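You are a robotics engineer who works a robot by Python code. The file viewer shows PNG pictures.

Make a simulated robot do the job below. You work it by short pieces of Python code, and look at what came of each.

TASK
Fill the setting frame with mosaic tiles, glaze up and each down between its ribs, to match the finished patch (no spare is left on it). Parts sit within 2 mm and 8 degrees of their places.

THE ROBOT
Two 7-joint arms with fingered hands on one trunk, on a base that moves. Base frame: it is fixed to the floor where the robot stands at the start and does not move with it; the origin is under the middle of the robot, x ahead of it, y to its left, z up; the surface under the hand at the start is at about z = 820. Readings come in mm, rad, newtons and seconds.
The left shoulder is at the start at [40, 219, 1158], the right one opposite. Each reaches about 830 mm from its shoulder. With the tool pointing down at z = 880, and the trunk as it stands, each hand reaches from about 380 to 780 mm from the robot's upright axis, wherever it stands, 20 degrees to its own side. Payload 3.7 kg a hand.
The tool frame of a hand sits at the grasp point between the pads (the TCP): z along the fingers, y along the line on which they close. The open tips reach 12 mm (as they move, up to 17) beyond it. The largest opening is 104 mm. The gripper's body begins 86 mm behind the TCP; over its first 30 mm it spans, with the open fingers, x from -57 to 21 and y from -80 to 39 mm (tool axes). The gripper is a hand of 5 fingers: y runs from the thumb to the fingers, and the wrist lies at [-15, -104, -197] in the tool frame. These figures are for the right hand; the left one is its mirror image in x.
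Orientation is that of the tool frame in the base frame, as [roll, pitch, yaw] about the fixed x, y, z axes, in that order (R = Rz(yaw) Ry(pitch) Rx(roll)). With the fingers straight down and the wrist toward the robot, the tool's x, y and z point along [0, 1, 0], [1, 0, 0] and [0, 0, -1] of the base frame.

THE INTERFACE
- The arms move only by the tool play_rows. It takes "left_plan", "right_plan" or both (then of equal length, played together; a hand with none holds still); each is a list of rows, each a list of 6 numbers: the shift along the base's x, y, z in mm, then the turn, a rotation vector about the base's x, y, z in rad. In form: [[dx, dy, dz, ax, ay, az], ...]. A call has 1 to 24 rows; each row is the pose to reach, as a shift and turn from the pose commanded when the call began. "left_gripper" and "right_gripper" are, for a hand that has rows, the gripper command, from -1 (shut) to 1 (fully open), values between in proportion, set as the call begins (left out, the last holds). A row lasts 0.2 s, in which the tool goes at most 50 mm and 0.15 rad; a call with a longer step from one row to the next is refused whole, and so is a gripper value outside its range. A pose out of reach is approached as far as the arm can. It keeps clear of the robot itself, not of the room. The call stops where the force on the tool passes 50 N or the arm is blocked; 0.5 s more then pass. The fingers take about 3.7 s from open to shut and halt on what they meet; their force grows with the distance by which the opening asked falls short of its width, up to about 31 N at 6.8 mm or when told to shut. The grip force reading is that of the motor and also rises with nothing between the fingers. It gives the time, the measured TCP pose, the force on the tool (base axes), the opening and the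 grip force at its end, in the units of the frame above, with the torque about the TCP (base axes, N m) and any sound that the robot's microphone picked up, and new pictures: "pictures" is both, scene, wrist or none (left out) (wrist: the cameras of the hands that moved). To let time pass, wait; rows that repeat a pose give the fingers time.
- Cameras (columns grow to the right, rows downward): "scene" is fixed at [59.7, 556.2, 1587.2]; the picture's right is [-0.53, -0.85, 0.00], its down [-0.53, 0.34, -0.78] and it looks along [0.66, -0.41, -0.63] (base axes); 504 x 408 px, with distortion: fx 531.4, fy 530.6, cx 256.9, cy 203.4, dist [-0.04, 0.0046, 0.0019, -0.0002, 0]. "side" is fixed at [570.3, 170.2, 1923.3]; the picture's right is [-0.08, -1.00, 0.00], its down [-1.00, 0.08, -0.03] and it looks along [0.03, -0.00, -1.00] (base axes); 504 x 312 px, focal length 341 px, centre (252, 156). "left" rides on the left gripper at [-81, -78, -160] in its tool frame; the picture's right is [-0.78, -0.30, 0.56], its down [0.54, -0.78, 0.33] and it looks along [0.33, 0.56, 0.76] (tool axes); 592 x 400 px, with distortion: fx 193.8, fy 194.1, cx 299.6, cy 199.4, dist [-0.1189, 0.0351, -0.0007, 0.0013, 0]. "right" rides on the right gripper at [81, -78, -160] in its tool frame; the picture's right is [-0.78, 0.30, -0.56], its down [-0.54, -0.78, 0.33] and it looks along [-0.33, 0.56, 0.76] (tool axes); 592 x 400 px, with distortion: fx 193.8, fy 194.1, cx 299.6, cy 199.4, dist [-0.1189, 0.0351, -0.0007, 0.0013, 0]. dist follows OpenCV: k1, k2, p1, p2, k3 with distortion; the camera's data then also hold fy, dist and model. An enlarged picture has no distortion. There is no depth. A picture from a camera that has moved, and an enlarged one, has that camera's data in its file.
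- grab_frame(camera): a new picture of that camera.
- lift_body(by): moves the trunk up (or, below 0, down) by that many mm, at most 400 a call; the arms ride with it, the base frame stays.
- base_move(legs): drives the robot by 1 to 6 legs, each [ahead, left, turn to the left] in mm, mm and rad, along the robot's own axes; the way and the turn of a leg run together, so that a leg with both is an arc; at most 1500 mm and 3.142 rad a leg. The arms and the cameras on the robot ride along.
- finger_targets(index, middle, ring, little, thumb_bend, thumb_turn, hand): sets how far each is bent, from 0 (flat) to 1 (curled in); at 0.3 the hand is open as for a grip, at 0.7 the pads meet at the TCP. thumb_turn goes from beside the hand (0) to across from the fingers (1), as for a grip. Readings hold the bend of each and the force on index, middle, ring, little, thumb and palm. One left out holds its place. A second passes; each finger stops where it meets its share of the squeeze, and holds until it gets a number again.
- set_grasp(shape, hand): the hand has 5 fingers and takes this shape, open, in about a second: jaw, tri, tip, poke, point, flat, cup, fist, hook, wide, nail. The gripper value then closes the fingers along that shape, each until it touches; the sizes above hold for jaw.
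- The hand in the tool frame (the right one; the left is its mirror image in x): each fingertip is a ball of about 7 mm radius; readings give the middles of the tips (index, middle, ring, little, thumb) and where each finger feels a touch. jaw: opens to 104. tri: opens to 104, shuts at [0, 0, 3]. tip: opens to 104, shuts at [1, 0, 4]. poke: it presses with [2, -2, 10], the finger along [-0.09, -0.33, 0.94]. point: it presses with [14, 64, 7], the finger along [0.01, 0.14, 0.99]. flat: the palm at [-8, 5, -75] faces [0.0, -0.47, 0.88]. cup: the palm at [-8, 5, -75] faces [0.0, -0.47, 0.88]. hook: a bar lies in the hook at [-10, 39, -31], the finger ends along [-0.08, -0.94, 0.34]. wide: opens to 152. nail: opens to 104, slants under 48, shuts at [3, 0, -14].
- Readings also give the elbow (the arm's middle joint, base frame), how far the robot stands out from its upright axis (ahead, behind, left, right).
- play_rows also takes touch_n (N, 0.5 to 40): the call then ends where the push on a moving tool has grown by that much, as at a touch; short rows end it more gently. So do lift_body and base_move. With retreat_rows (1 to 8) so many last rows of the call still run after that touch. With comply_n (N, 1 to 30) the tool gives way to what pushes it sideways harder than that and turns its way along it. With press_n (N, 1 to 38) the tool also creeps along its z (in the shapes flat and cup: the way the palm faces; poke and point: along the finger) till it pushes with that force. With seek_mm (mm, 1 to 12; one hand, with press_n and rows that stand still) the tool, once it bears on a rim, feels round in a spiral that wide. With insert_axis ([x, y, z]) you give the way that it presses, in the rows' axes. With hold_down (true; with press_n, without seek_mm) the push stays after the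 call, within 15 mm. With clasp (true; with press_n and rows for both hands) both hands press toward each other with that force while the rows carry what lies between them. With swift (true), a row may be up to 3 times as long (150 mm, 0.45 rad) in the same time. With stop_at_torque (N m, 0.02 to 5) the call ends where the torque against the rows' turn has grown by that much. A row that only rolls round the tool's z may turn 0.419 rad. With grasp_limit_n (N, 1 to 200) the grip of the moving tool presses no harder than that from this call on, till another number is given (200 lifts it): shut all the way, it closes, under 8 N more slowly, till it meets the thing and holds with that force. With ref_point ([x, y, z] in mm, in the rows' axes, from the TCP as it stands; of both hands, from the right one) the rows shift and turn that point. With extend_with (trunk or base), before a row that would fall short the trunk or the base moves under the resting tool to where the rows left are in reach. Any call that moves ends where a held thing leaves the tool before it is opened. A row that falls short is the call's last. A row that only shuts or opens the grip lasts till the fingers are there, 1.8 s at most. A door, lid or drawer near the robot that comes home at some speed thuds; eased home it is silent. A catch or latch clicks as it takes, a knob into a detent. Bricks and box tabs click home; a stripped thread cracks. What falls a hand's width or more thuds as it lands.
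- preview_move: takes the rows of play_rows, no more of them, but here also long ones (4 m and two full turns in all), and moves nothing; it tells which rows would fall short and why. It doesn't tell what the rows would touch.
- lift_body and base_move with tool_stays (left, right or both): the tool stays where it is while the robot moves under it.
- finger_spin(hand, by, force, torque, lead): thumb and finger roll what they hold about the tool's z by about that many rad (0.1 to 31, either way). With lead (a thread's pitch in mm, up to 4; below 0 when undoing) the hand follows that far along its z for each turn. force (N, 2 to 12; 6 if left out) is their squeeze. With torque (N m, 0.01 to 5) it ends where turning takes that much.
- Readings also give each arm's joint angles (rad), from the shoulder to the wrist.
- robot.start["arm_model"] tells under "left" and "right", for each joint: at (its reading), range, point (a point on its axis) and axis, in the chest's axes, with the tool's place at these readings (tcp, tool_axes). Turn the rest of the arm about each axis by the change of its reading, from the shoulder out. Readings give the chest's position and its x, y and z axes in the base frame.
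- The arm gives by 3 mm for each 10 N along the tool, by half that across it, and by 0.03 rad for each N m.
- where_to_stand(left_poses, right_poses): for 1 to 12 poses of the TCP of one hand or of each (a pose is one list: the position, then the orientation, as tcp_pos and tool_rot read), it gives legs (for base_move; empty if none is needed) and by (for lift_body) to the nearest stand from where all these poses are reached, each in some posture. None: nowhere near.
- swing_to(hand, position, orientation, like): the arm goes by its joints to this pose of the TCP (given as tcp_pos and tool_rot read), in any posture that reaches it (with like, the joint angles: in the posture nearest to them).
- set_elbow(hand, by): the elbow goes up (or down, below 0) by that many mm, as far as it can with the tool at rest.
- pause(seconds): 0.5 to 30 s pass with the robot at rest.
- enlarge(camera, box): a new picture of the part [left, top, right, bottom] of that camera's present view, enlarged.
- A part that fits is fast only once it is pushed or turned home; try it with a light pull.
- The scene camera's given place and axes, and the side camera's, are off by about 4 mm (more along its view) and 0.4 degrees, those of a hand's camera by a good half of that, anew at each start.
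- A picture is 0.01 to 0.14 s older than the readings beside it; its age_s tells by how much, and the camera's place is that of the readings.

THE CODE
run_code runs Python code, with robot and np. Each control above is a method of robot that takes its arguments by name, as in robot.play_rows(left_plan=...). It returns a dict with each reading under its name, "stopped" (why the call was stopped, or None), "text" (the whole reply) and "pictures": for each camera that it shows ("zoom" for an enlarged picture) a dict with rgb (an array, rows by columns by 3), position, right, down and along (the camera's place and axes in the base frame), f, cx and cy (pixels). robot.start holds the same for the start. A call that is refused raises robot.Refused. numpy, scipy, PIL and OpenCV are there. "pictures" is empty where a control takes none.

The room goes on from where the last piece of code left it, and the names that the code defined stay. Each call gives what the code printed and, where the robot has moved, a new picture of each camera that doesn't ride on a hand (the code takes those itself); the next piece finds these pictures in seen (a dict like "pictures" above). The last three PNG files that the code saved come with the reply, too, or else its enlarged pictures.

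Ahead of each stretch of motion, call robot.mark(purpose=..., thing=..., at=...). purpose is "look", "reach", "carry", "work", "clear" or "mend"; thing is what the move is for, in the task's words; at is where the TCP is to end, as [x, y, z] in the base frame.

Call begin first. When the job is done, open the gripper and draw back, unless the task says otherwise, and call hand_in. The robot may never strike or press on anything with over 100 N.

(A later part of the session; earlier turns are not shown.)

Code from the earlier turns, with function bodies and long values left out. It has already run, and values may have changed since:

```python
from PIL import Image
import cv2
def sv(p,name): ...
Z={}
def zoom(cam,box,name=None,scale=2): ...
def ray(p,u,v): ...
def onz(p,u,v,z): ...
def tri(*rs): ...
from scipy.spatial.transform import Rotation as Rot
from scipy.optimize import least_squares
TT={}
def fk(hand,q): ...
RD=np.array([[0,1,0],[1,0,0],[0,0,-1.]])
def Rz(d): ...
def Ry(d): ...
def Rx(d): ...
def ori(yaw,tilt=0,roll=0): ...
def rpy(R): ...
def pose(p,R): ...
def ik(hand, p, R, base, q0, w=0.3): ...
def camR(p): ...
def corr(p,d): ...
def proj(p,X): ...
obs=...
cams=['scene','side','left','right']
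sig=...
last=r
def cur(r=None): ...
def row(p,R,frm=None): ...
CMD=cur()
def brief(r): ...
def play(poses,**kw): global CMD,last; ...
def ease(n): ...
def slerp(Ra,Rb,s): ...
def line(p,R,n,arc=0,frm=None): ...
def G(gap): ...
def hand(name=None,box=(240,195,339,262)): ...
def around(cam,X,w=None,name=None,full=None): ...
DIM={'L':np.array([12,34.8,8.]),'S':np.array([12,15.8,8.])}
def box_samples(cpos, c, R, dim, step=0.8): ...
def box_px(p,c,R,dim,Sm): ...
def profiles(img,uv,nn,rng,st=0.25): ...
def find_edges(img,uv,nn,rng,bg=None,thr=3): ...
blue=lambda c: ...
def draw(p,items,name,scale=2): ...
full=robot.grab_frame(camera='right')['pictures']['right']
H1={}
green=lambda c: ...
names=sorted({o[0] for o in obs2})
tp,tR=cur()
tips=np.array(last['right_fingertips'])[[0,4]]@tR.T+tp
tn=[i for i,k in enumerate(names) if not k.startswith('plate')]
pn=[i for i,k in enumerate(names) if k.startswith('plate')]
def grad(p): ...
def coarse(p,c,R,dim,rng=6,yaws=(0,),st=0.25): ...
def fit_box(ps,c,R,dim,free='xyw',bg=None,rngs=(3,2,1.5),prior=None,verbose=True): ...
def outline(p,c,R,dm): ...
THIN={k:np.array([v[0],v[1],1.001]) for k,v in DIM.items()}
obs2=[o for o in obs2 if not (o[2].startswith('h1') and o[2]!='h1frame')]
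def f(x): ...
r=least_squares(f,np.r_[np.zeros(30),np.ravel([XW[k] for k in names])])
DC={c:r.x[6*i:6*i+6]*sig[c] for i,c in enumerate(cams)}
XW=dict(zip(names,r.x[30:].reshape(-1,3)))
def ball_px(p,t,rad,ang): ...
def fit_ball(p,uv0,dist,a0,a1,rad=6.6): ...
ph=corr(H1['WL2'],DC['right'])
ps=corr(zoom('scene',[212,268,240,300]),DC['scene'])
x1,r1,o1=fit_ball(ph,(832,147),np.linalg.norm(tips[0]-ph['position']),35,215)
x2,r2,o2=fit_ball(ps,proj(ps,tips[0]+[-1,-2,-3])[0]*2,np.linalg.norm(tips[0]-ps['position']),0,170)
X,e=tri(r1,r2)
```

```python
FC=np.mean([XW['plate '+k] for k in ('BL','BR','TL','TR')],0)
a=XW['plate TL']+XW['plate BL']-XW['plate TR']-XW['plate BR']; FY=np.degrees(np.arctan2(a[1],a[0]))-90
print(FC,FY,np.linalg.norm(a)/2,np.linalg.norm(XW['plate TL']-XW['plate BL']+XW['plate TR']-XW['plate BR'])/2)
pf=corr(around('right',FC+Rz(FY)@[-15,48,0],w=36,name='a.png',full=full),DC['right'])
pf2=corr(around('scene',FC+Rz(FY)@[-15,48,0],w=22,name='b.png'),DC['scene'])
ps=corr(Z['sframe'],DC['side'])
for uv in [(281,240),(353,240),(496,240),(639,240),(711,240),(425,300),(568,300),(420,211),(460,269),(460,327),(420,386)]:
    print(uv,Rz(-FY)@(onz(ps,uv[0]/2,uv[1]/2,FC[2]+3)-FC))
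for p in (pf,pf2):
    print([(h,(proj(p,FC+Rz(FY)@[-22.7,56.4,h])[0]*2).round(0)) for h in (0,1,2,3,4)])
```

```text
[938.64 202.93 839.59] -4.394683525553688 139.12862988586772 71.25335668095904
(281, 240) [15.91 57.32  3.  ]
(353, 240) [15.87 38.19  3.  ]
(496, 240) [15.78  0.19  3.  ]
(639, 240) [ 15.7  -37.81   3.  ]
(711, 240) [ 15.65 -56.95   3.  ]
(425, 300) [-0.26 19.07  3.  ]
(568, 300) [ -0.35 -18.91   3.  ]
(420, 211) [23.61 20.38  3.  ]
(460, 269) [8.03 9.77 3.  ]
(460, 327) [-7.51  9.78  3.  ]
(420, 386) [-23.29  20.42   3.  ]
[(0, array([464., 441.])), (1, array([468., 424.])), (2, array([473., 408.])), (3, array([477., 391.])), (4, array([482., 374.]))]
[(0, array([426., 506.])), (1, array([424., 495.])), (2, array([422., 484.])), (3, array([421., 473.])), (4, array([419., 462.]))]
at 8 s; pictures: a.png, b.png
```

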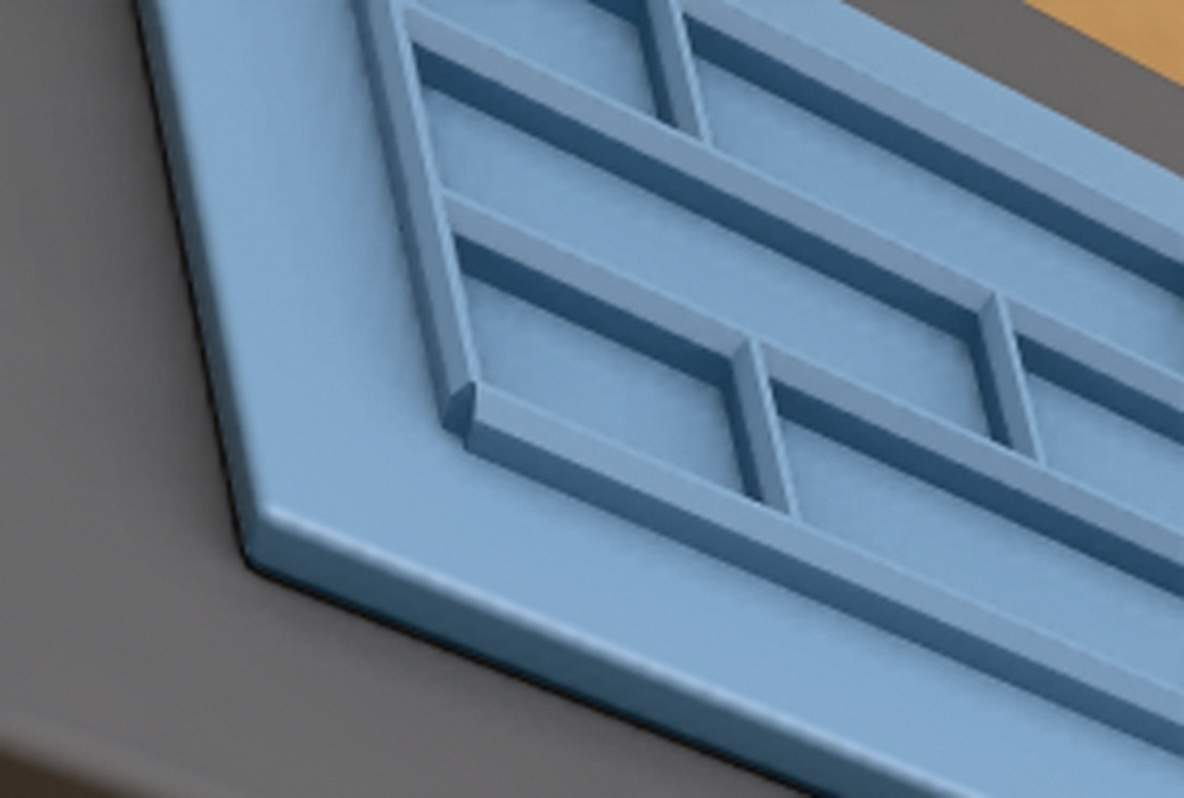

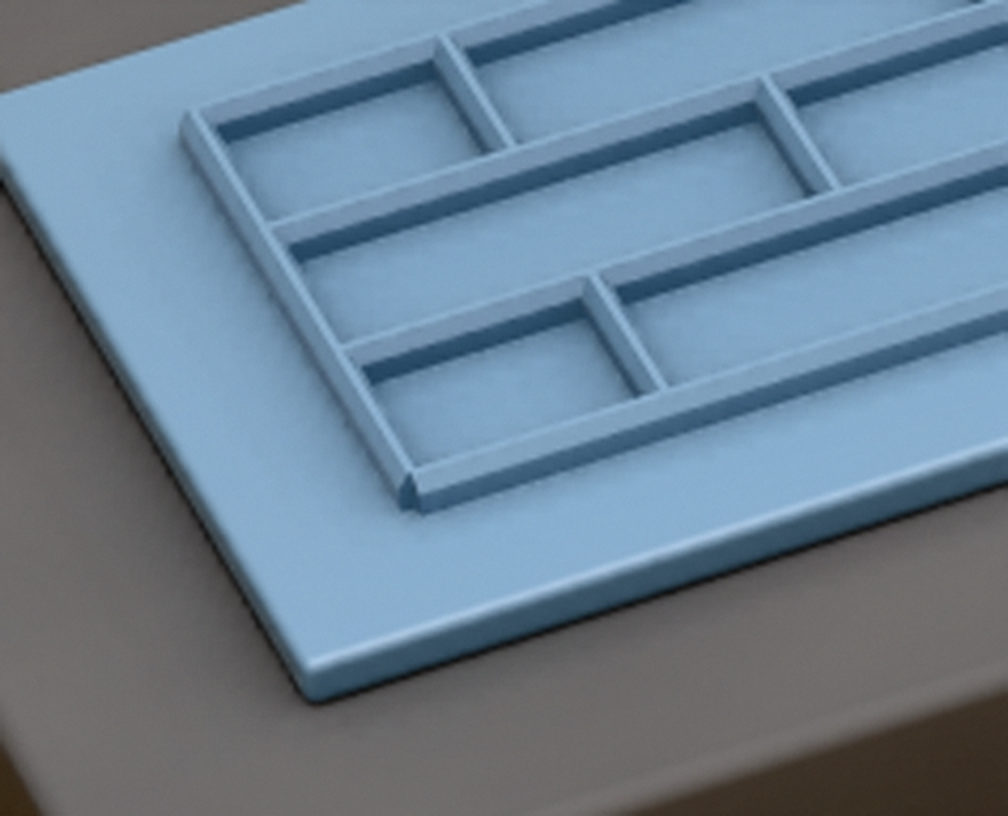

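```python
DIM={'L':np.array([12,34.4,8.]),'S':np.array([12,15.4,8.])}
THIN={k:np.array([v[0]-.1,v[1]-.1,1.001]) for k,v in DIM.items()}
def sync():
    global CMD; CMD=cur()
def see_tile(k,name=None):
    p=corr(around('right',XW[k]),DC['right']); dm=(THIN if k[0]=='D' else DIM)[k[1]]
    c,R_=coarse(p,XW[k]-[0,0,dm[2]/2],Rz(TT[k][1]),dm,4,yaws=(-3,-1.5,0,1.5,3))
    c,R_,dm,data=fit_box([p],c,R_,dm,'xyw')
    if name: draw(p,[(outline(p,c,R_,dm),(255,0,0))],name)
    c=c.copy(); c[2]=826; print('  vs map',c-XW[k]+[0,0,4])
    return c,Rot.from_matrix(R_).as_euler('ZYX',degrees=True)[0]
PIN=np.array([-1.2,-0.3,11.2])
tc,ty=see_tile('WL2')
sync(); Rg=ori(ty); pg=tc-Rg@PIN
p0=CMD[0]
poses=[(np.r_[p0[:2]+(pg-p0)[:2]*a,p0[2]+(pg[2]-p0[2])*s],slerp(CMD[1],Rg,a)) for a,s in zip([.5,.9,1,1,1],ease(5))]
r=play(poses)
hand('a.png');zoom('scene',[208,272,242,304],'b.png')
see_tile('WL2')
```

```text
fit c [651.49 257.13 826.01] ypr [-43.53   0.     0.  ] dim [12.  34.4  8. ] n [123] mad 0.11
  vs map [-0.04 -0.05 -0.01]
t 9.5 stop None tcp [653.3 257.1 838. ] yaw/tilt/roll [-43.13  -0.09  -0.11] cmd-err [ 0.77 -0.69  0.8 ] F [0.6, 0.2, -0.3] gap 22.7 grip 0.2 ff [0.0, 0.1, 0.1, 0.0, 0.1, 0.0] tips [0.0, 18.3, 3.9] [-0.5, -19.4, 3.0]
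  > right joints allow a turn about the tool's z of: [4.014, -1.92]
  fit c [653.19 257.78 826.01] ypr [-43.57   0.     0.  ] dim [12.  34.4  8. ] n [162] mad 0.28
  vs map [ 1.66  0.6  -0.01]
at 9 s; pictures: scene, side, a.png, b.png
```

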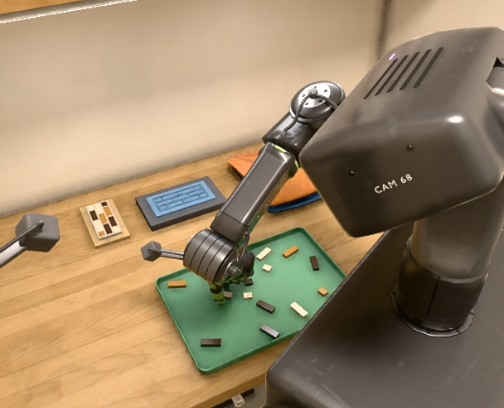

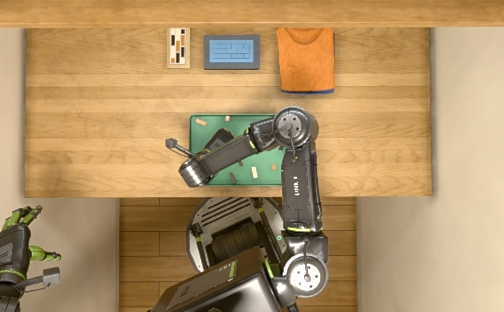

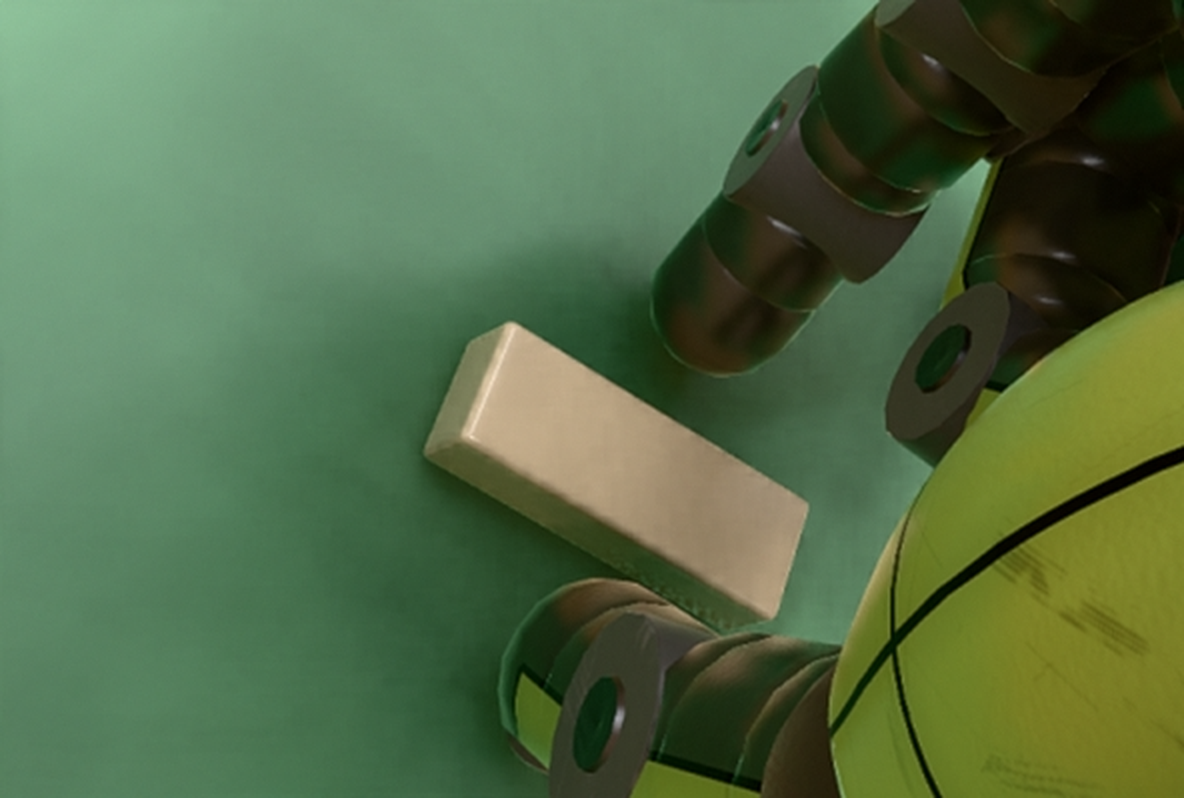

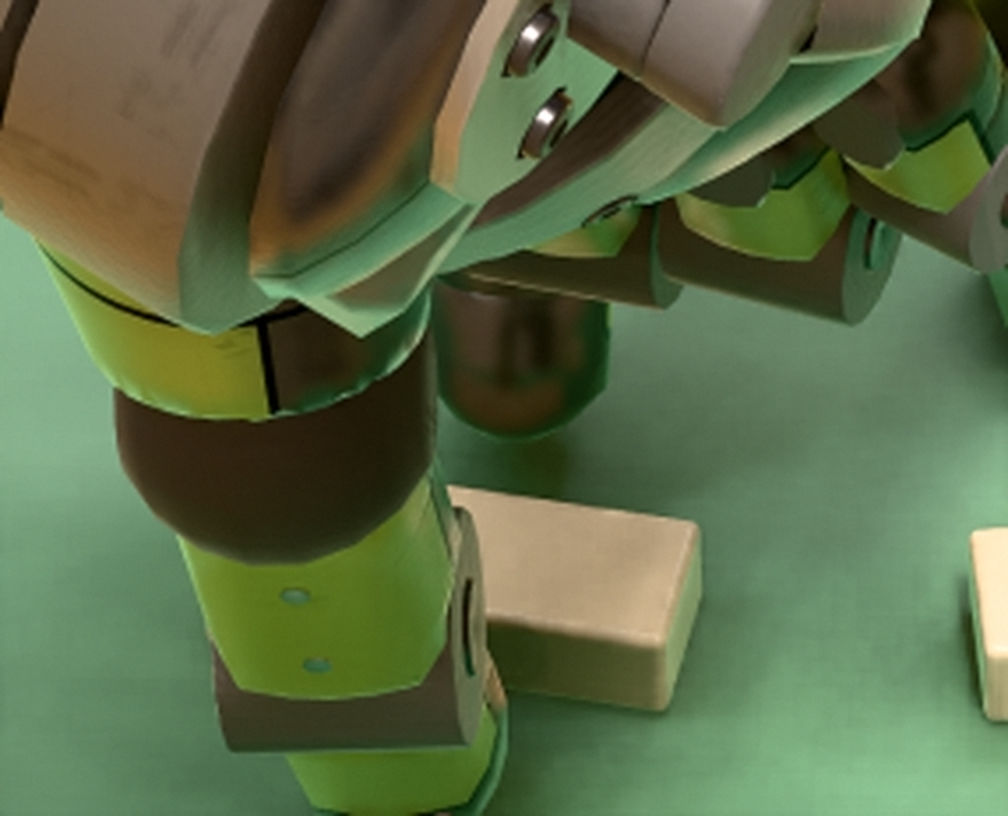

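```python
def tile_data(p,k,rng=4):
    dm=(THIN if k[0]=='D' else DIM)[k[1]]
    c,R_=coarse(p,XW[k]-[0,0,dm[2]/2],Rz(YW.get(k,TT[k][1])),dm,rng)
    c,R_,dm,data=fit_box([p],c,R_,dm,'xyw',verbose=False)
    return c+[0,0,dm[2]/2],Rot.from_matrix(R_).as_euler('ZYX',degrees=True)[0]
YW={}
def moved(p,x,o):
    Rr=Rot.from_rotvec(x[3:]).as_matrix(); q=dict(p); q['position']=Rr@(p['position']-o)+o+x[:3]
    for k in ('right','down','along'): q[k]=Rr@p[k]
    return q
def resect(ks):
    full=robot.grab_frame(camera='right')['pictures']['right']; tp,tR=cur(); O=[]
    for k in ks:
        p=corr(around('right',XW[k],full=full),DC['right']); top,yw=tile_data(p,k); O.append((p,XW[k],proj(p,top)[0])); print(' ',k,top-XW[k],round(yw,1))
    r=least_squares(lambda x:np.r_[np.concatenate([(proj(moved(p,x,tp),X)[0]-uv)/1.0 for p,X,uv in O]),x[:3]/2,x[3:]/.005],np.zeros(6))
    print('  true-read',r.x[:3],np.degrees(r.x[3:]),'res',r.fun[:-6],'age',full['age_s'])
    return tp+r.x[:3],Rot.from_rotvec(r.x[3:]).as_matrix()@tR
g=robot.grab_frame(camera='right'); print(g.keys()); print(g['text'])
tp,tR=cur(); print('cam in tool',tR.T@(g['pictures']['right']['position']-tp))
tp2,tR2=resect(['WL2','OL1','DL3','DL4','WL3'])
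ph=corr(hand(),DC['right']); ps=corr(zoom('scene',[208,272,242,304]),DC['scene'])
x1,r1,o1=fit_ball(ph,(724,303),207,35,215); x2,r2,o2=fit_ball(ps,(521,352),1020,0,170)
X,e=tri(r1,r2); print(X,e,'tool',tR.T@(X-tp))
print('index by resection',tp2+tR2@[-1.14,17.74,5.89], proj(ps,tp2+tR2@[-1.14,17.74,5.89]),x2)
```

```text
dict_keys(['stopped', 'text', 'taken', 'pictures'])
taken
cam in tool [  80.94  -79.02 -158.89]
  WL2 [1.66 0.6  0.  ] -43.6
  OL1 [1.43 0.12 0.  ] -28.3
  DL3 [2.15 0.32 0.  ] -31.9
  DL4 [2.41 1.02 0.  ] -69.3
  WL3 [2.16 2.04 0.  ] -82.0
  true-read [-1.63  0.05  0.96] [-0.15  0.05  0.1 ] res [-0.07  0.22  0.22  0.02 -0.15 -0.01 -0.22  0.56  0.33 -0.91] age 0.109
[665.86 243.69 830.51] [np.float64(0.010557659868610328), np.float64(0.010557659868581547)] tool [-1.18 18.32  7.52]
index by resection [663.85 244.18 833.13] [[261.85 169.97]] [258.68 171.87   6.91]
at 9 s; pictures: 089_zoom.png, 090_zoom.png, 091_zoom.png
```

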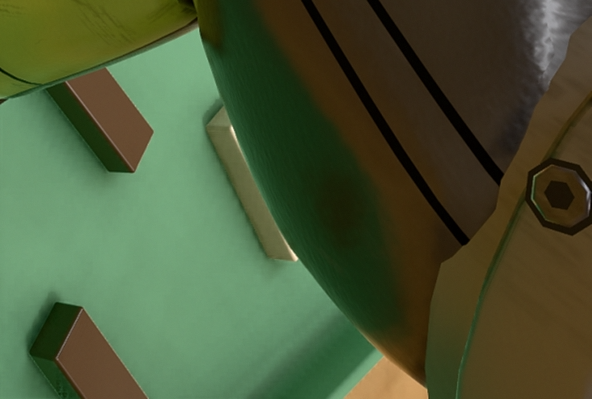

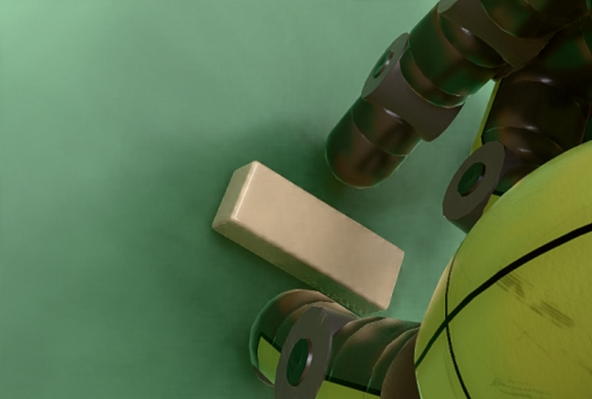

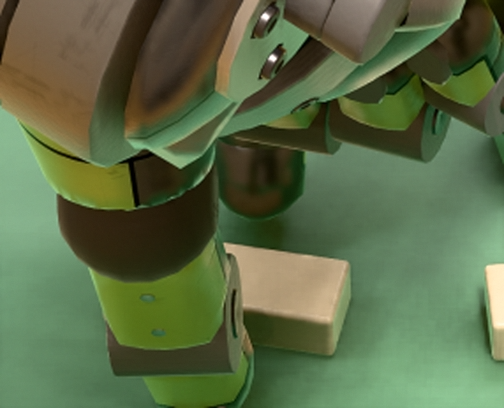

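```python
CMD=(tp2,tR2)
r=play([(pg,Rg)],right_gripper=G(16))
tp2,tR2=resect(['WL2','OL1','DL3','DL4']); print('true',tp2,'target',pg)
hand('a.png');zoom('scene',[208,274,242,306],'b.png')
```

```text
t 10.2 stop None tcp [653.9 259.2 836.9] yaw/tilt/roll [-44.05   0.15   0.29] cmd-err [ 1.37  1.41 -0.3 ] F [-0.2, -1.3, 4.4] gap 17.6 grip 10.1 ff [7.2, 0.0, 0.0, 0.1, 7.3, 0.0] tips [1.4, 9.9, 2.2] [1.1, -8.6, 1.0]
  > right_touch: [[0.8, 7.5, 4.8], -, -, -, [0.9, -6.2, 4.6]]
  > right joints allow a turn about the tool's z of: [4.014, -1.92]
  WL2 [ 0.72 -1.12  0.  ] -43.0
  OL1 [ 0.92 -1.1   0.  ] -28.4
  DL3 [-0.14 -0.84  0.  ] -31.9
  DL4 [-0.46 -0.95  0.  ] -69.3
  true-read [-0.46  0.62 -0.87] [-0.24 -0.16  0.16] res [ 0.78  1.46 -0.29 -0.33 -0.83 -0.12  0.55 -1.06] age 0.109
true [653.44 259.82 836.03] target [652.53 257.79 837.2 ]
at 10 s; pictures: scene, side, a.png, b.png
```

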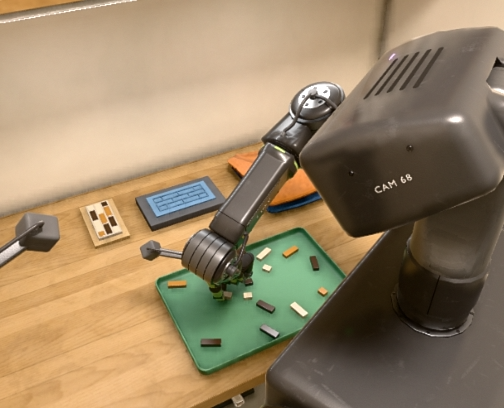

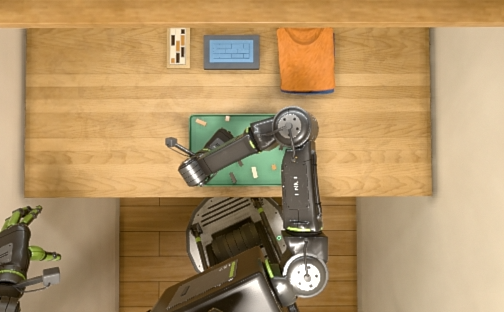

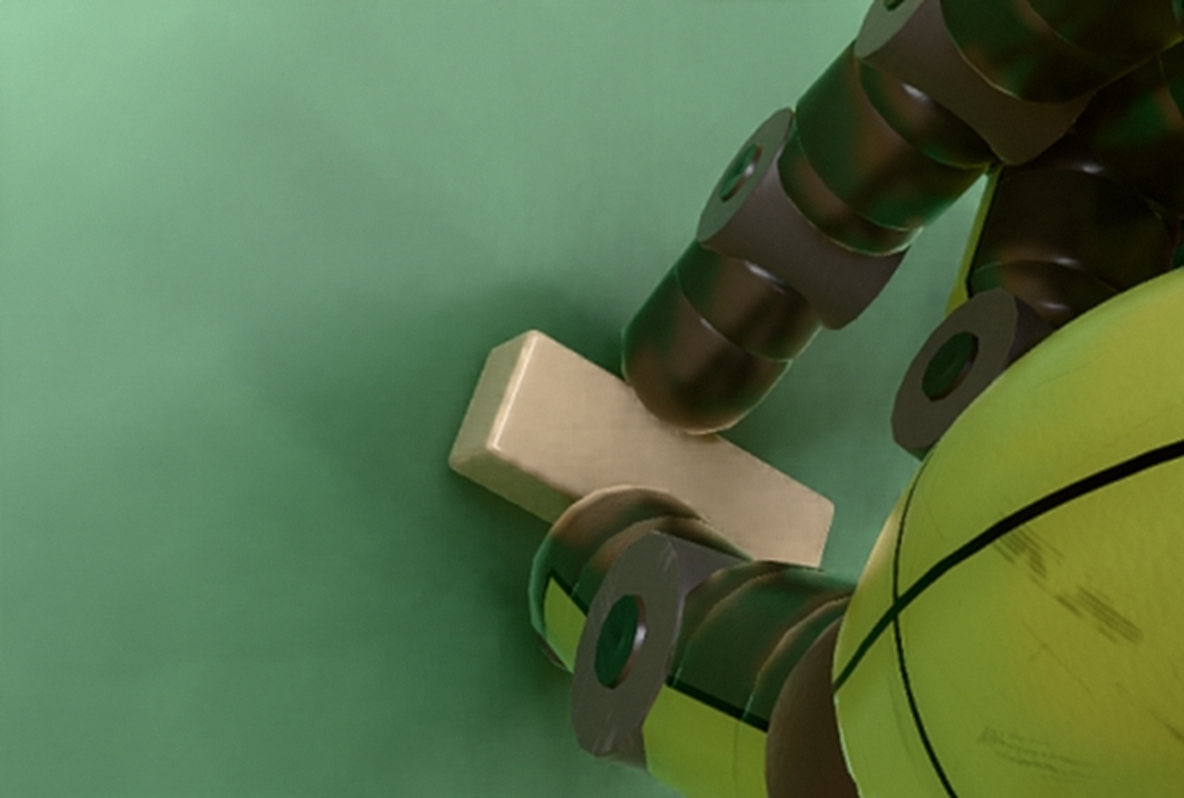

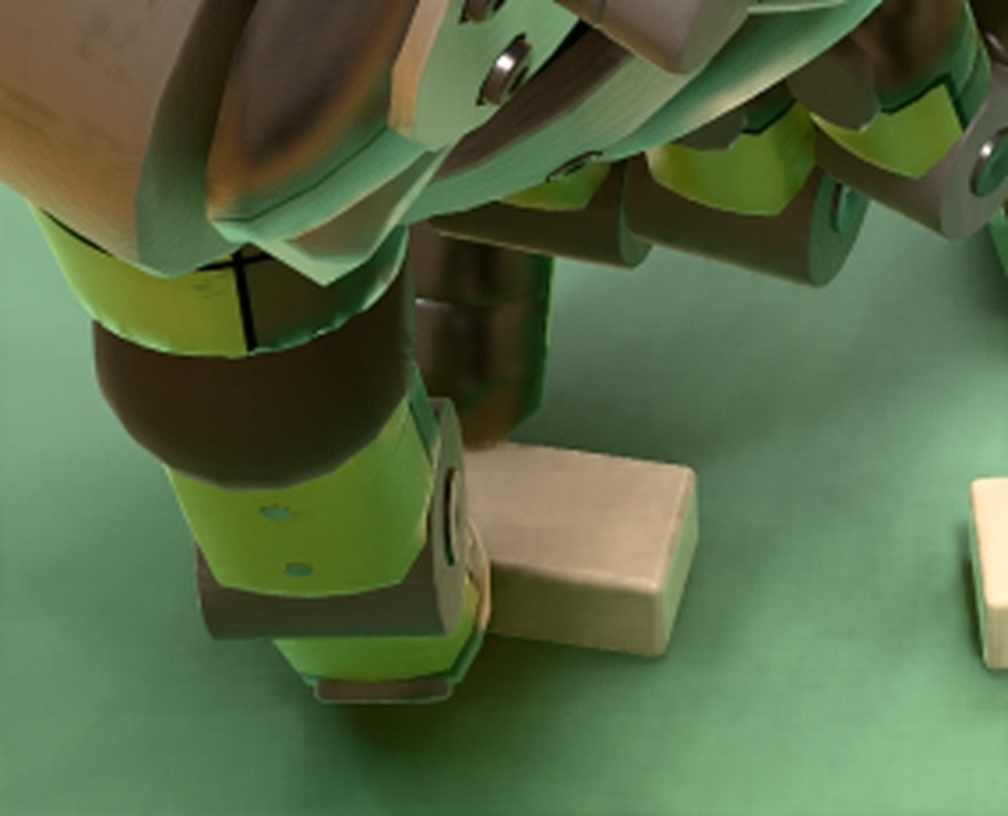

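```python
print(last['right_bend'])
def pocket(name):
    rw={'a':15.6,'b':0,'c':-15.6}[name[0]]; i=int(name[1])-1
    y=[38,0,-38][i] if name[0]=='b' else [47.5,19,-19,-47.5][i]
    return FC+Rz(FY)@[rw,y,4.0]
robot.mark(purpose='carry',thing='white long mosaic tile',at=[float(x) for x in pocket('b1')+[0,0,10]])
CMD=(tp2,tR2)
r=play([(tp2+[0,0,z],tR2) for z in (3,9,17)])
def in_hand(k,c0=None,name=None,Rt=None,free='xyzuvw',prior=None):
    tp,tR=cur(); p=corr(hand(),DC['right']); dm=(THIN if k[0]=='D' else DIM)[k[1]]
    c0=np.array(PIN if c0 is None else c0,float); up=(8-dm[2])/2
    Rt=RD.T if Rt is None else Rt
    # work in tool-fixed level axes
    A=RD@tR.T; q=dict(p); q['position']=A@(p['position']-tp)
    for a in ('right','down','along'): q[a]=A@p[a]
    R_=RD@Rt
    c,R_=coarse(q,RD@c0+R_@[0,0,up],R_,dm,4,yaws=np.arange(-8,8.1,1))
    c,R_,dm,data=fit_box([q],c,R_,dm,free,rngs=(4,3,2,1.5),prior=prior or dict(z=2,u=5,v=5))
    if name: draw(q,[(outline(q,c,R_,dm),(255,0,0))],name)
    c=RD.T@(c-R_@[0,0,up]); print('  tile in tool',c)
    return c,RD.T@R_
ct,Rt=in_hand('WL2',[-3,0,10],'a.png')
zoom('scene',[208,268,242,300],'b.png')
```

```text
[0.7, 0.95, 0.97, 0.98, 0.65, 1.0]
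t 11.3 stop stopped in row 3 (right hand): the held thing left the tool; the commanded pose is now the measured one tcp [654.3 258.1 852. ] yaw/tilt/roll [-44.05   0.26   0.29] cmd-err [0. 0. 0.] F [-0.3, -0.1, 0.0] gap 14.3 grip 0.0 ff [0.0, 0.0, 0.0, 0.0, 0.0, 0.0] tips [0.0, 15.8, 3.7] [-0.3, -14.8, 2.8]
  > right joints allow a turn about the tool's z of: [4.014, -1.92]
  > stopped in row 3 (right hand): the held thing left the tool; the commanded pose is now the measured one
  fit c [  4.36  -1.39 -10.47] ypr [-4.07 -3.69  2.09] dim [12.  34.4  8. ] n [46] mad 0.51
  tile in tool [-1.39  4.36 10.47]
at 11 s; pictures: scene, side, a.png, b.png
```

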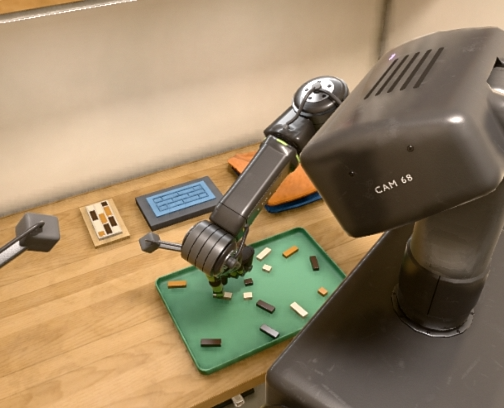

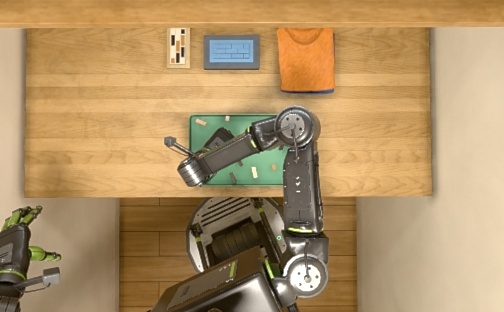

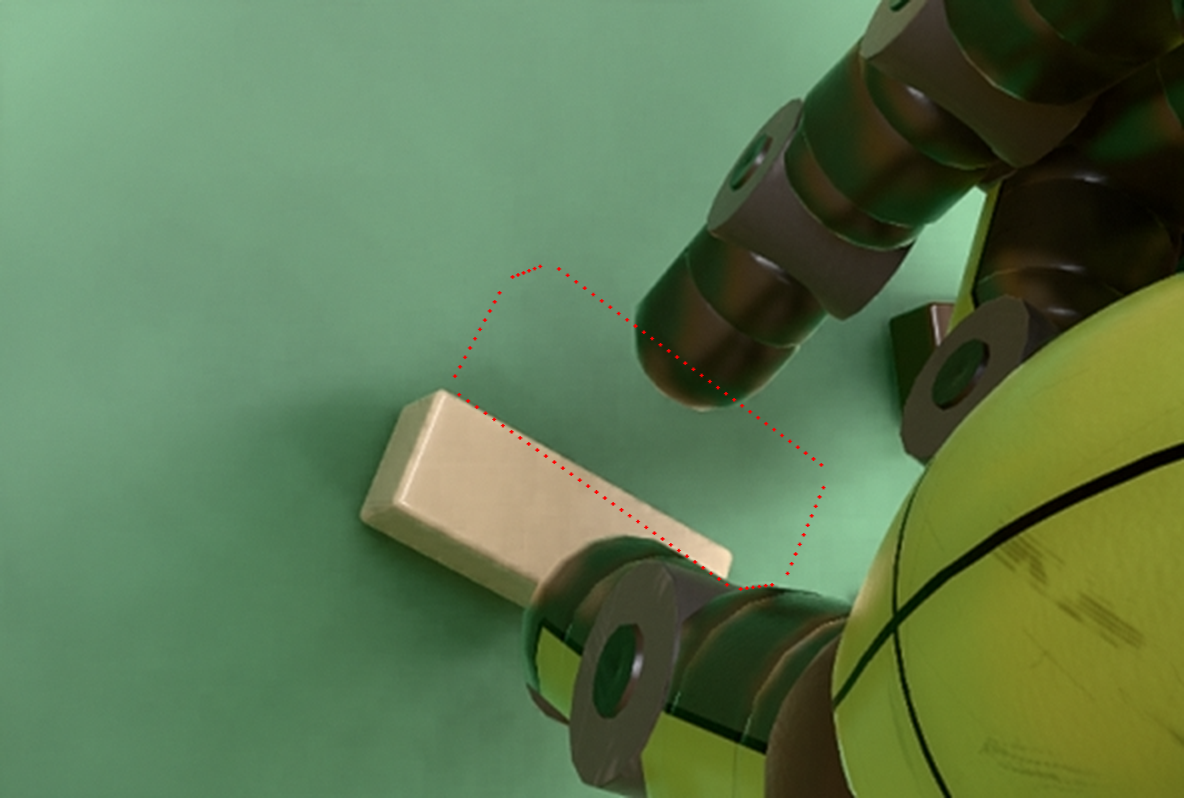

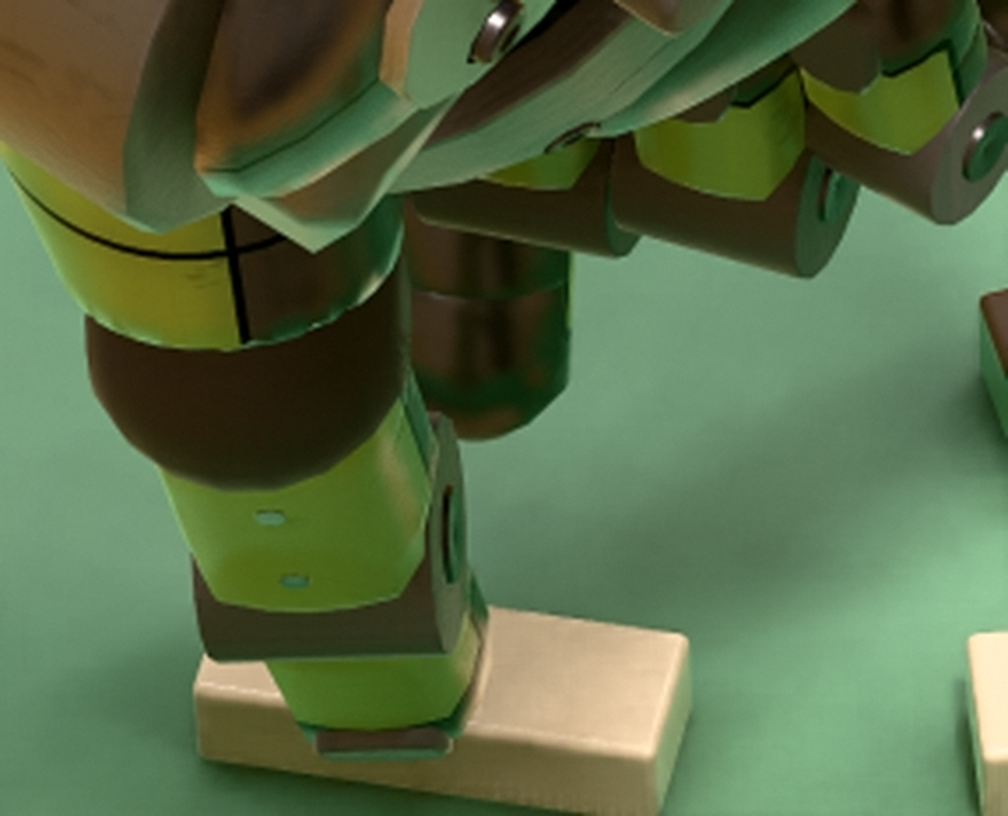

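```python
# tool pose tied to the hand camera (transform taken at the first hover)
pH=corr(H1['WL2'],DC['right']); tpH=np.array([656.7,256.2,855.0]); tRH=Rot.from_euler('ZYX',[-42.44,-0.15,0.06],degrees=True).as_matrix()@RD
CT=tRH.T@(pH['position']-tpH); CR=tRH.T@camR(pH); print('cam in tool',CT,tRH.T@(H1['WL2']['position']-tpH))
def tool_of(p):
    R=camR(p)@CR.T; return p['position']-R@CT,R
def at_tool(p,tp,tR):
    q=dict(p); q['position']=tp+tR@CT; q['right'],q['down'],q['along']=(tR@CR).T; return q
def ypr(R): return Rot.from_matrix(R@RD.T).as_euler('ZYX',degrees=True)
def resect(ks):
    full=robot.grab_frame(camera='right')['pictures']['right']; O=[]
    tp,tR=tool_of(corr(full,DC['right']))
    for k in ks:
        p=corr(around('right',XW[k],full=full),DC['right']); top,yw=tile_data(p,k); O.append((p,XW[k],proj(p,top)[0])); print(' ',k,top-XW[k],round(yw,1))
    r=least_squares(lambda x:np.r_[np.concatenate([(proj(moved(p,x,tp),X)[0]-uv)/0.8 for p,X,uv in O]),x[:3]/1.5,x[3:]/.004],np.zeros(6),loss='soft_l1')
    out=tp+r.x[:3],Rot.from_rotvec(r.x[3:]).as_matrix()@tR
    print('  read',cur()[0],'by cam',tp,'true',out[0],ypr(out[1]),'res',r.fun[:-6])
    return out
tp2,tR2=resect(['OL1','DL3','DL4','WL3'])
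p=at_tool(around('right',XW['WL2']),tp2,tR2); print(tile_data(p,'WL2'),XW['WL2'])
ph=at_tool(hand('a.png'),tp2,tR2); ps=corr(zoom('scene',[208,268,242,300]),DC['scene'])
x1,r1,o1=fit_ball(ph,(707,337),205,35,215); x2,r2,o2=fit_ball(ps,(482,350),1010,0,110)
X,e=tri(r1,r2); print(x1,x2,X,e,'tool',tR2.T@(X-tp2))
import os; print(sorted(os.listdir('.'))[-40:])
```

```text
cam in tool [  80.54  -79.91 -159.28] [  80.39  -79.45 -159.52]
  OL1 [-0.63 -0.61  0.  ] -28.3
  DL3 [-0.95 -0.6   0.  ] -31.8
  DL4 [-1.17 -0.64  0.  ] -69.1
  WL3 [-0.83 -0.84  0.  ] -81.5
  read [654.3 258.1 852. ] by cam [653.36 257.53 851.99] true [654.13 258.04 851.66] [-44.07   0.27   0.3 ] res [-0.03  0.03 -0.13  0.19  0.02 -1.38  0.16  0.73]
(array([651.06, 258.25, 830.01]), np.float64(-43.154457909472335)) [651.53 257.18 830.01]
[354.46 166.11   6.68] [238.08 172.34   6.99] [663.69 247.72 845.89] [np.float64(0.03762386509630699), np.float64(0.037623865096288935)] tool [-0.79 14.07  5.7 ]
['.link', '.mark', '.new', '.shown', 'a.png', 'b.png', 'c.png', 'now.json', 'pics', 'printed.txt']
at 11 s; pictures: a.png
```

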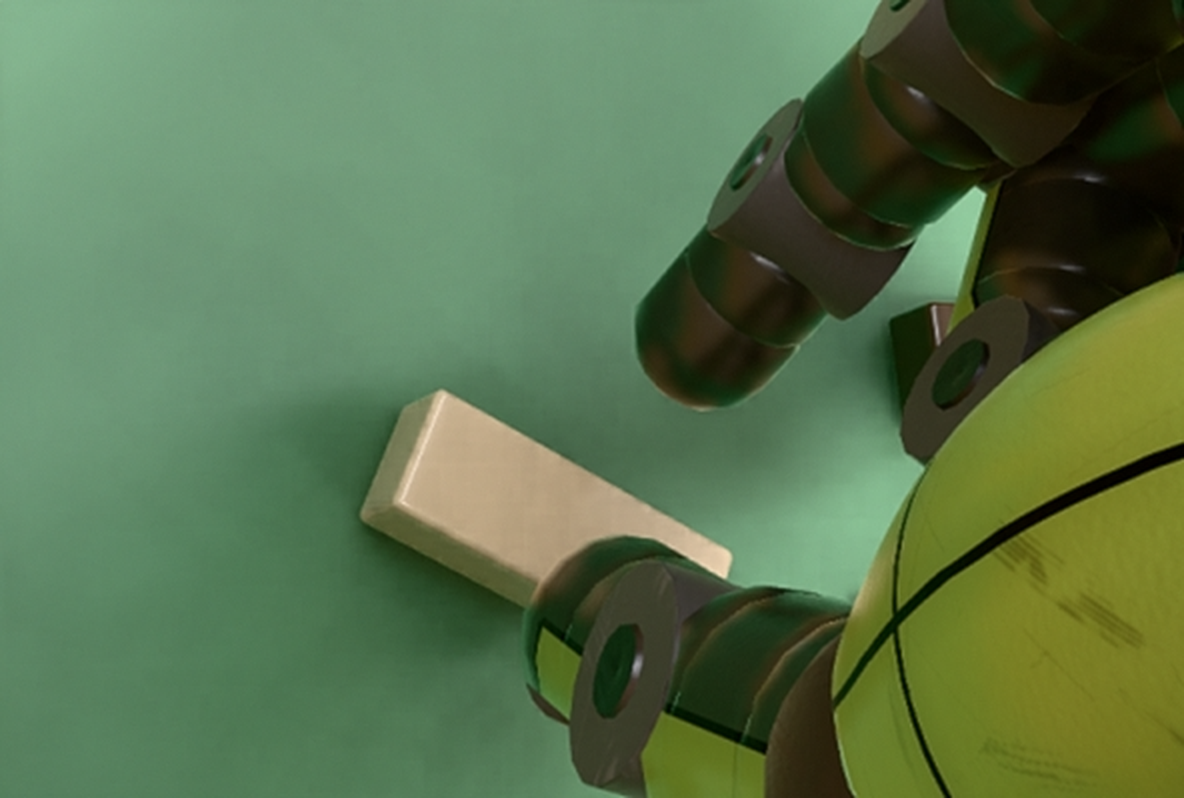

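```python
fs=sorted(f for f in os.listdir('pics') if f.endswith('.png')); print(fs[-32:])
im=Image.open('pics/'+fs[-2]); print(im.info)
```

```text
['082_side.png', '083_right.png', '084_right.png', '085_zoom.png', '086_zoom.png', '087_zoom.png', '088_zoom.png', '089_zoom.png', '090_zoom.png', '091_zoom.png', '093_right.png', '094_zoom.png', '095_zoom.png', '096_zoom.png', '097_zoom.png', '098_zoom.png', '099_zoom.png', '100_scene.png', '100_side.png', '102_zoom.png', '103_zoom.png', '104_scene.png', '104_side.png', '105_right.png', '106_zoom.png', '107_zoom.png', '108_zoom.png', '109_zoom.png', '110_right.png', '111_zoom.png', '112_zoom.png', '113_zoom.png']
{}
at 11 s; pictures: none, as the robot has not moved
```

```python
hp=hand()
def level(p): return at_tool(p,np.zeros(3),RD)
for fn,z,uv in (('090',12,(724,303)),('098',10,(695,360)),('112',25.6,(709,332))):
    q=level(hp); q['rgb']=np.array(Image.open(f'pics/{fn}_zoom.png').convert('RGB'))
    c,R_=coarse(q,np.array([0,-1.5,-z]),np.eye(3),DIM['L'],4,yaws=(-1,0,1,2))
    c,R_,dm,data=fit_box([q],c,R_,DIM['L'],'xyzw')
    x1,r1,o1=fit_ball(q,uv,205,35,215)
    o,d=r1; print(fn,x1,[ (o+d*(y-o[1])/d[1]) for y in (-1,0,1)])
print(tR2.T@(np.array([651.06,258.25,826])-tp2))
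a=[np.array(Image.open(f'pics/{fn}_zoom.png').convert('RGB'))[100:400,190:450] for fn in ('090','098','112')]
Image.fromarray(np.hstack(a)).resize((1560,600),Image.LANCZOS).save('a.png')
```

```text
fit c [ -0.02  -0.54 -11.95] ypr [-0.1  0.   0. ] dim [12.  34.4  8. ] n [162] mad 0.13
090 [362.87 149.59   6.61] [array([17.59, -1.  , -5.15]), array([16.39,  0.  , -3.13]), array([15.2 ,  1.  , -1.12])]
  fit c [ -0.06  -2.2  -10.1 ] ypr [1.28 0.   0.  ] dim [12.  34.4  8. ] n [109] mad 0.08
098 [350.02 177.     6.81] [array([12.04, -1.  , -6.41]), array([10.91,  0.  , -4.38]), array([ 9.78,  1.  , -2.35])]
  fit c [ -1.98  -2.34 -26.19] ypr [1.12 0.   0.  ] dim [12.  34.4  8. ] n [132] mad 0.07
112 [354.46 166.11   6.68] [array([14.3 , -1.  , -6.17]), array([13.14,  0.  , -4.14]), array([11.99,  1.  , -2.11])]
[-2.12 -2.23 25.66]
at 11 s; pictures: a.png
```

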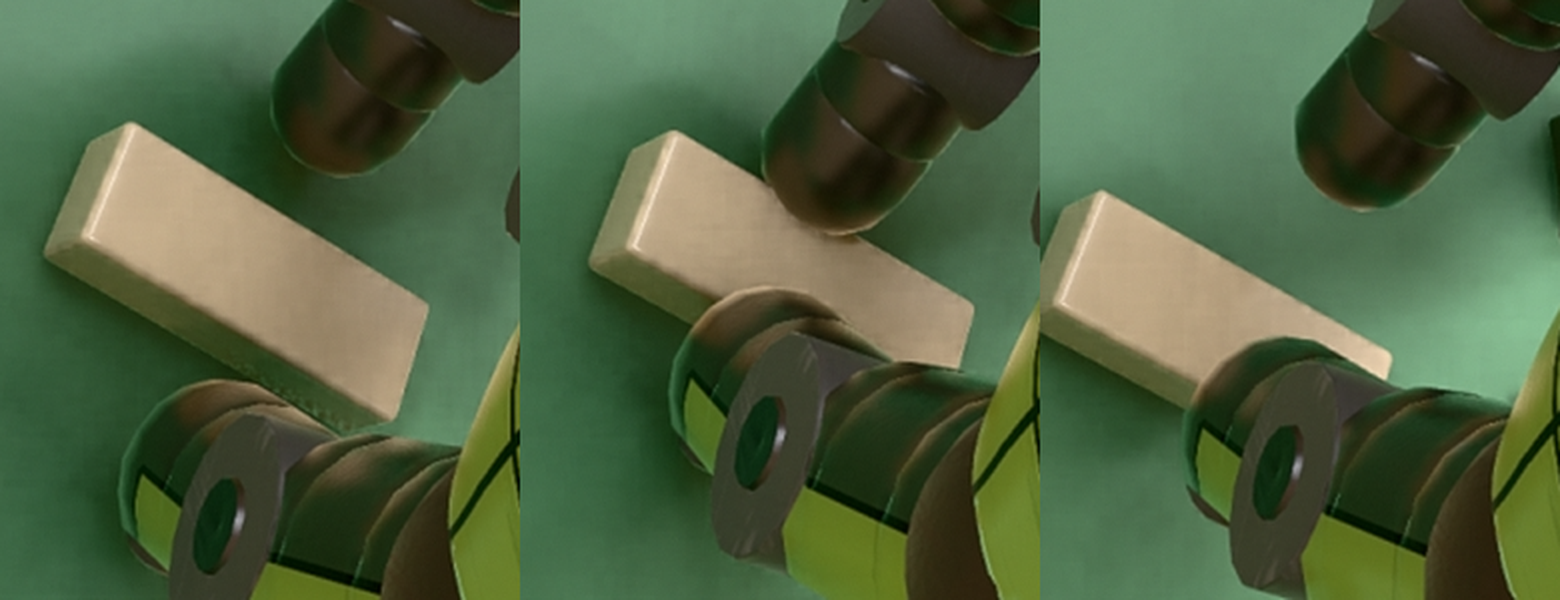

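```python
PIN=np.array([-0.5,0.0,9.6])
XW['WL2']=np.array([651.06,258.25,830.]); YW['WL2']=-43.15
Rg=ori(-43.15); pg=XW['WL2']-[0,0,4]-Rg@PIN
robot.mark(purpose='mend',thing='white long mosaic tile',at=[float(x) for x in pg])
CMD=(tp2,tR2)
def descend(pg,Rg,n=4):
    p0,Ra=CMD; al=np.minimum(1,ease(n)*1.8)
    return [(np.r_[p0[:2]+(pg-p0)[:2]*a,p0[2]+(pg[2]-p0[2])*s],slerp(Ra,Rg,a)) for a,s in zip(al,ease(n))]
r=play(descend(pg,Rg),right_gripper=G(22))
def in_hand(k,c0=None,name=None,Rt=None,free='xyzuvw',prior=None,rng=4,yr=8):
    q=level(hand()); dm=(THIN if k[0]=='D' else DIM)[k[1]]
    c0=np.array(PIN if c0 is None else c0,float); up=(8-dm[2])/2
    R_=RD@(RD.T if Rt is None else Rt)
    c,R_=coarse(q,RD@c0+R_@[0,0,up],R_,dm,rng,yaws=np.arange(-yr,yr+.1,1))
    c,R_,dm,data=fit_box([q],c,R_,dm,free,rngs=(4,3,2,1.5),prior=prior or dict(z=2,u=5,v=5))
    if name: draw(q,[(outline(q,c,R_,dm),(255,0,0))],name)
    c=RD.T@(c-R_@[0,0,up]); print('  tile in tool',c)
    return c,RD.T@R_
ct,Rt=in_hand('WL2',name='a.png',free='xyzw')
```

```text
t 12.4 stop None tcp [650.6 259.7 836.7] yaw/tilt/roll [-43.19   0.03   0.11] cmd-err [-0.8   1.09  1.1 ] F [0.6, 0.7, 0.1] gap 21.4 grip 0.0 ff [0.1, 0.0, 0.0, 0.0, 0.1, 0.0] tips [-0.2, 18.3, 3.7] [-0.1, -18.0, 3.1]
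  > right joints allow a turn about the tool's z of: [4.014, -1.92]
  fit c [  0.23  -0.65 -10.65] ypr [0.37 0.   0.  ] dim [12.  34.4  8. ] n [162] mad 0.12
  tile in tool [-0.65  0.23 10.65]
at 12 s; pictures: scene, side, a.png
```

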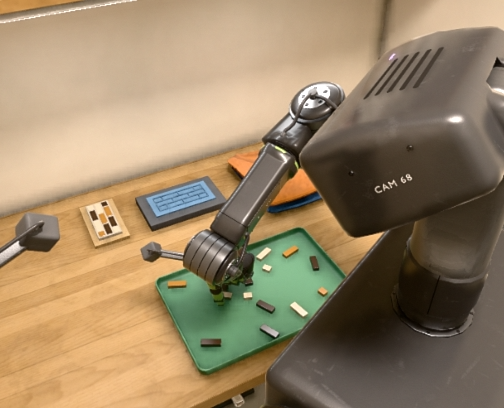

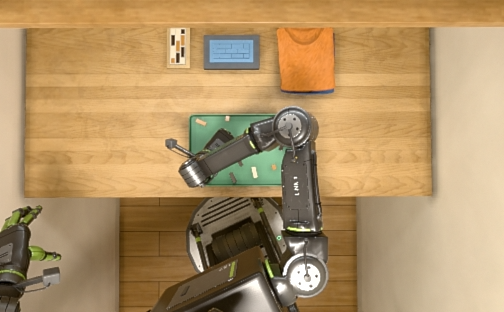

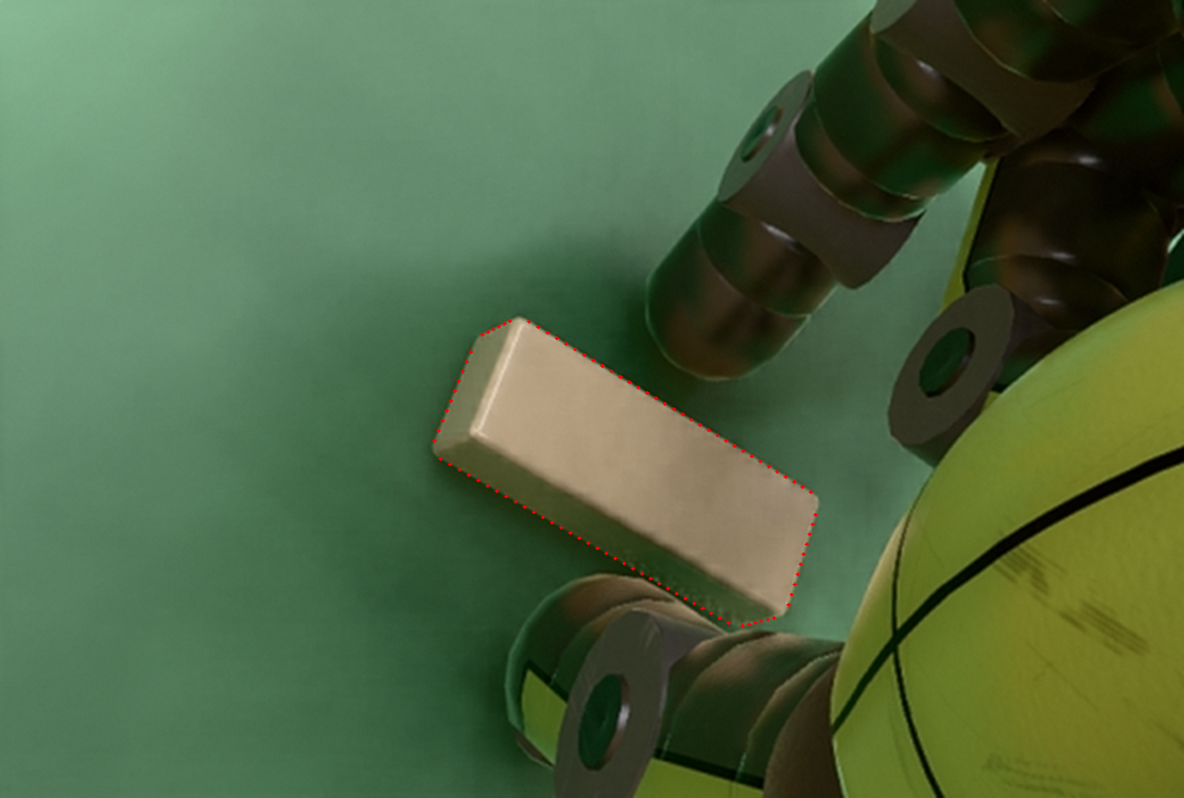

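```python
r=play([CMD],right_gripper=-1,grasp_limit_n=3)
ct,Rt=in_hand('WL2',name='a.png')
zoom('scene',[208,274,242,306],'b.png')
```

```text
t 13.7 stop None tcp [650.4 259.9 836.8] yaw/tilt/roll [-43.19   0.03   0.11] cmd-err [-1.    1.29  1.2 ] F [-0.2, 0.0, 0.7] gap 8.9 grip 2.9 ff [2.8, 0.1, 0.0, 0.1, 2.7, 0.0] tips [1.2, 10.0, 3.9] [-0.1, -14.0, 2.6]
  > right_mean force: [0.1, -0.06, 0.6]
  > right_touch: [[1.2, 4.9, 4.1], -, -, -, [0.4, -6.3, 5.5]]
  > right joints allow a turn about the tool's z of: [4.014, -1.92]
  fit c [ -1.38  -0.17 -10.45] ypr [ 1.81 -2.65 -0.36] dim [12.  34.4  8. ] n [107] mad 0.07
  tile in tool [-0.17 -1.38 10.45]
at 14 s; pictures: scene, side, a.png, b.png
```

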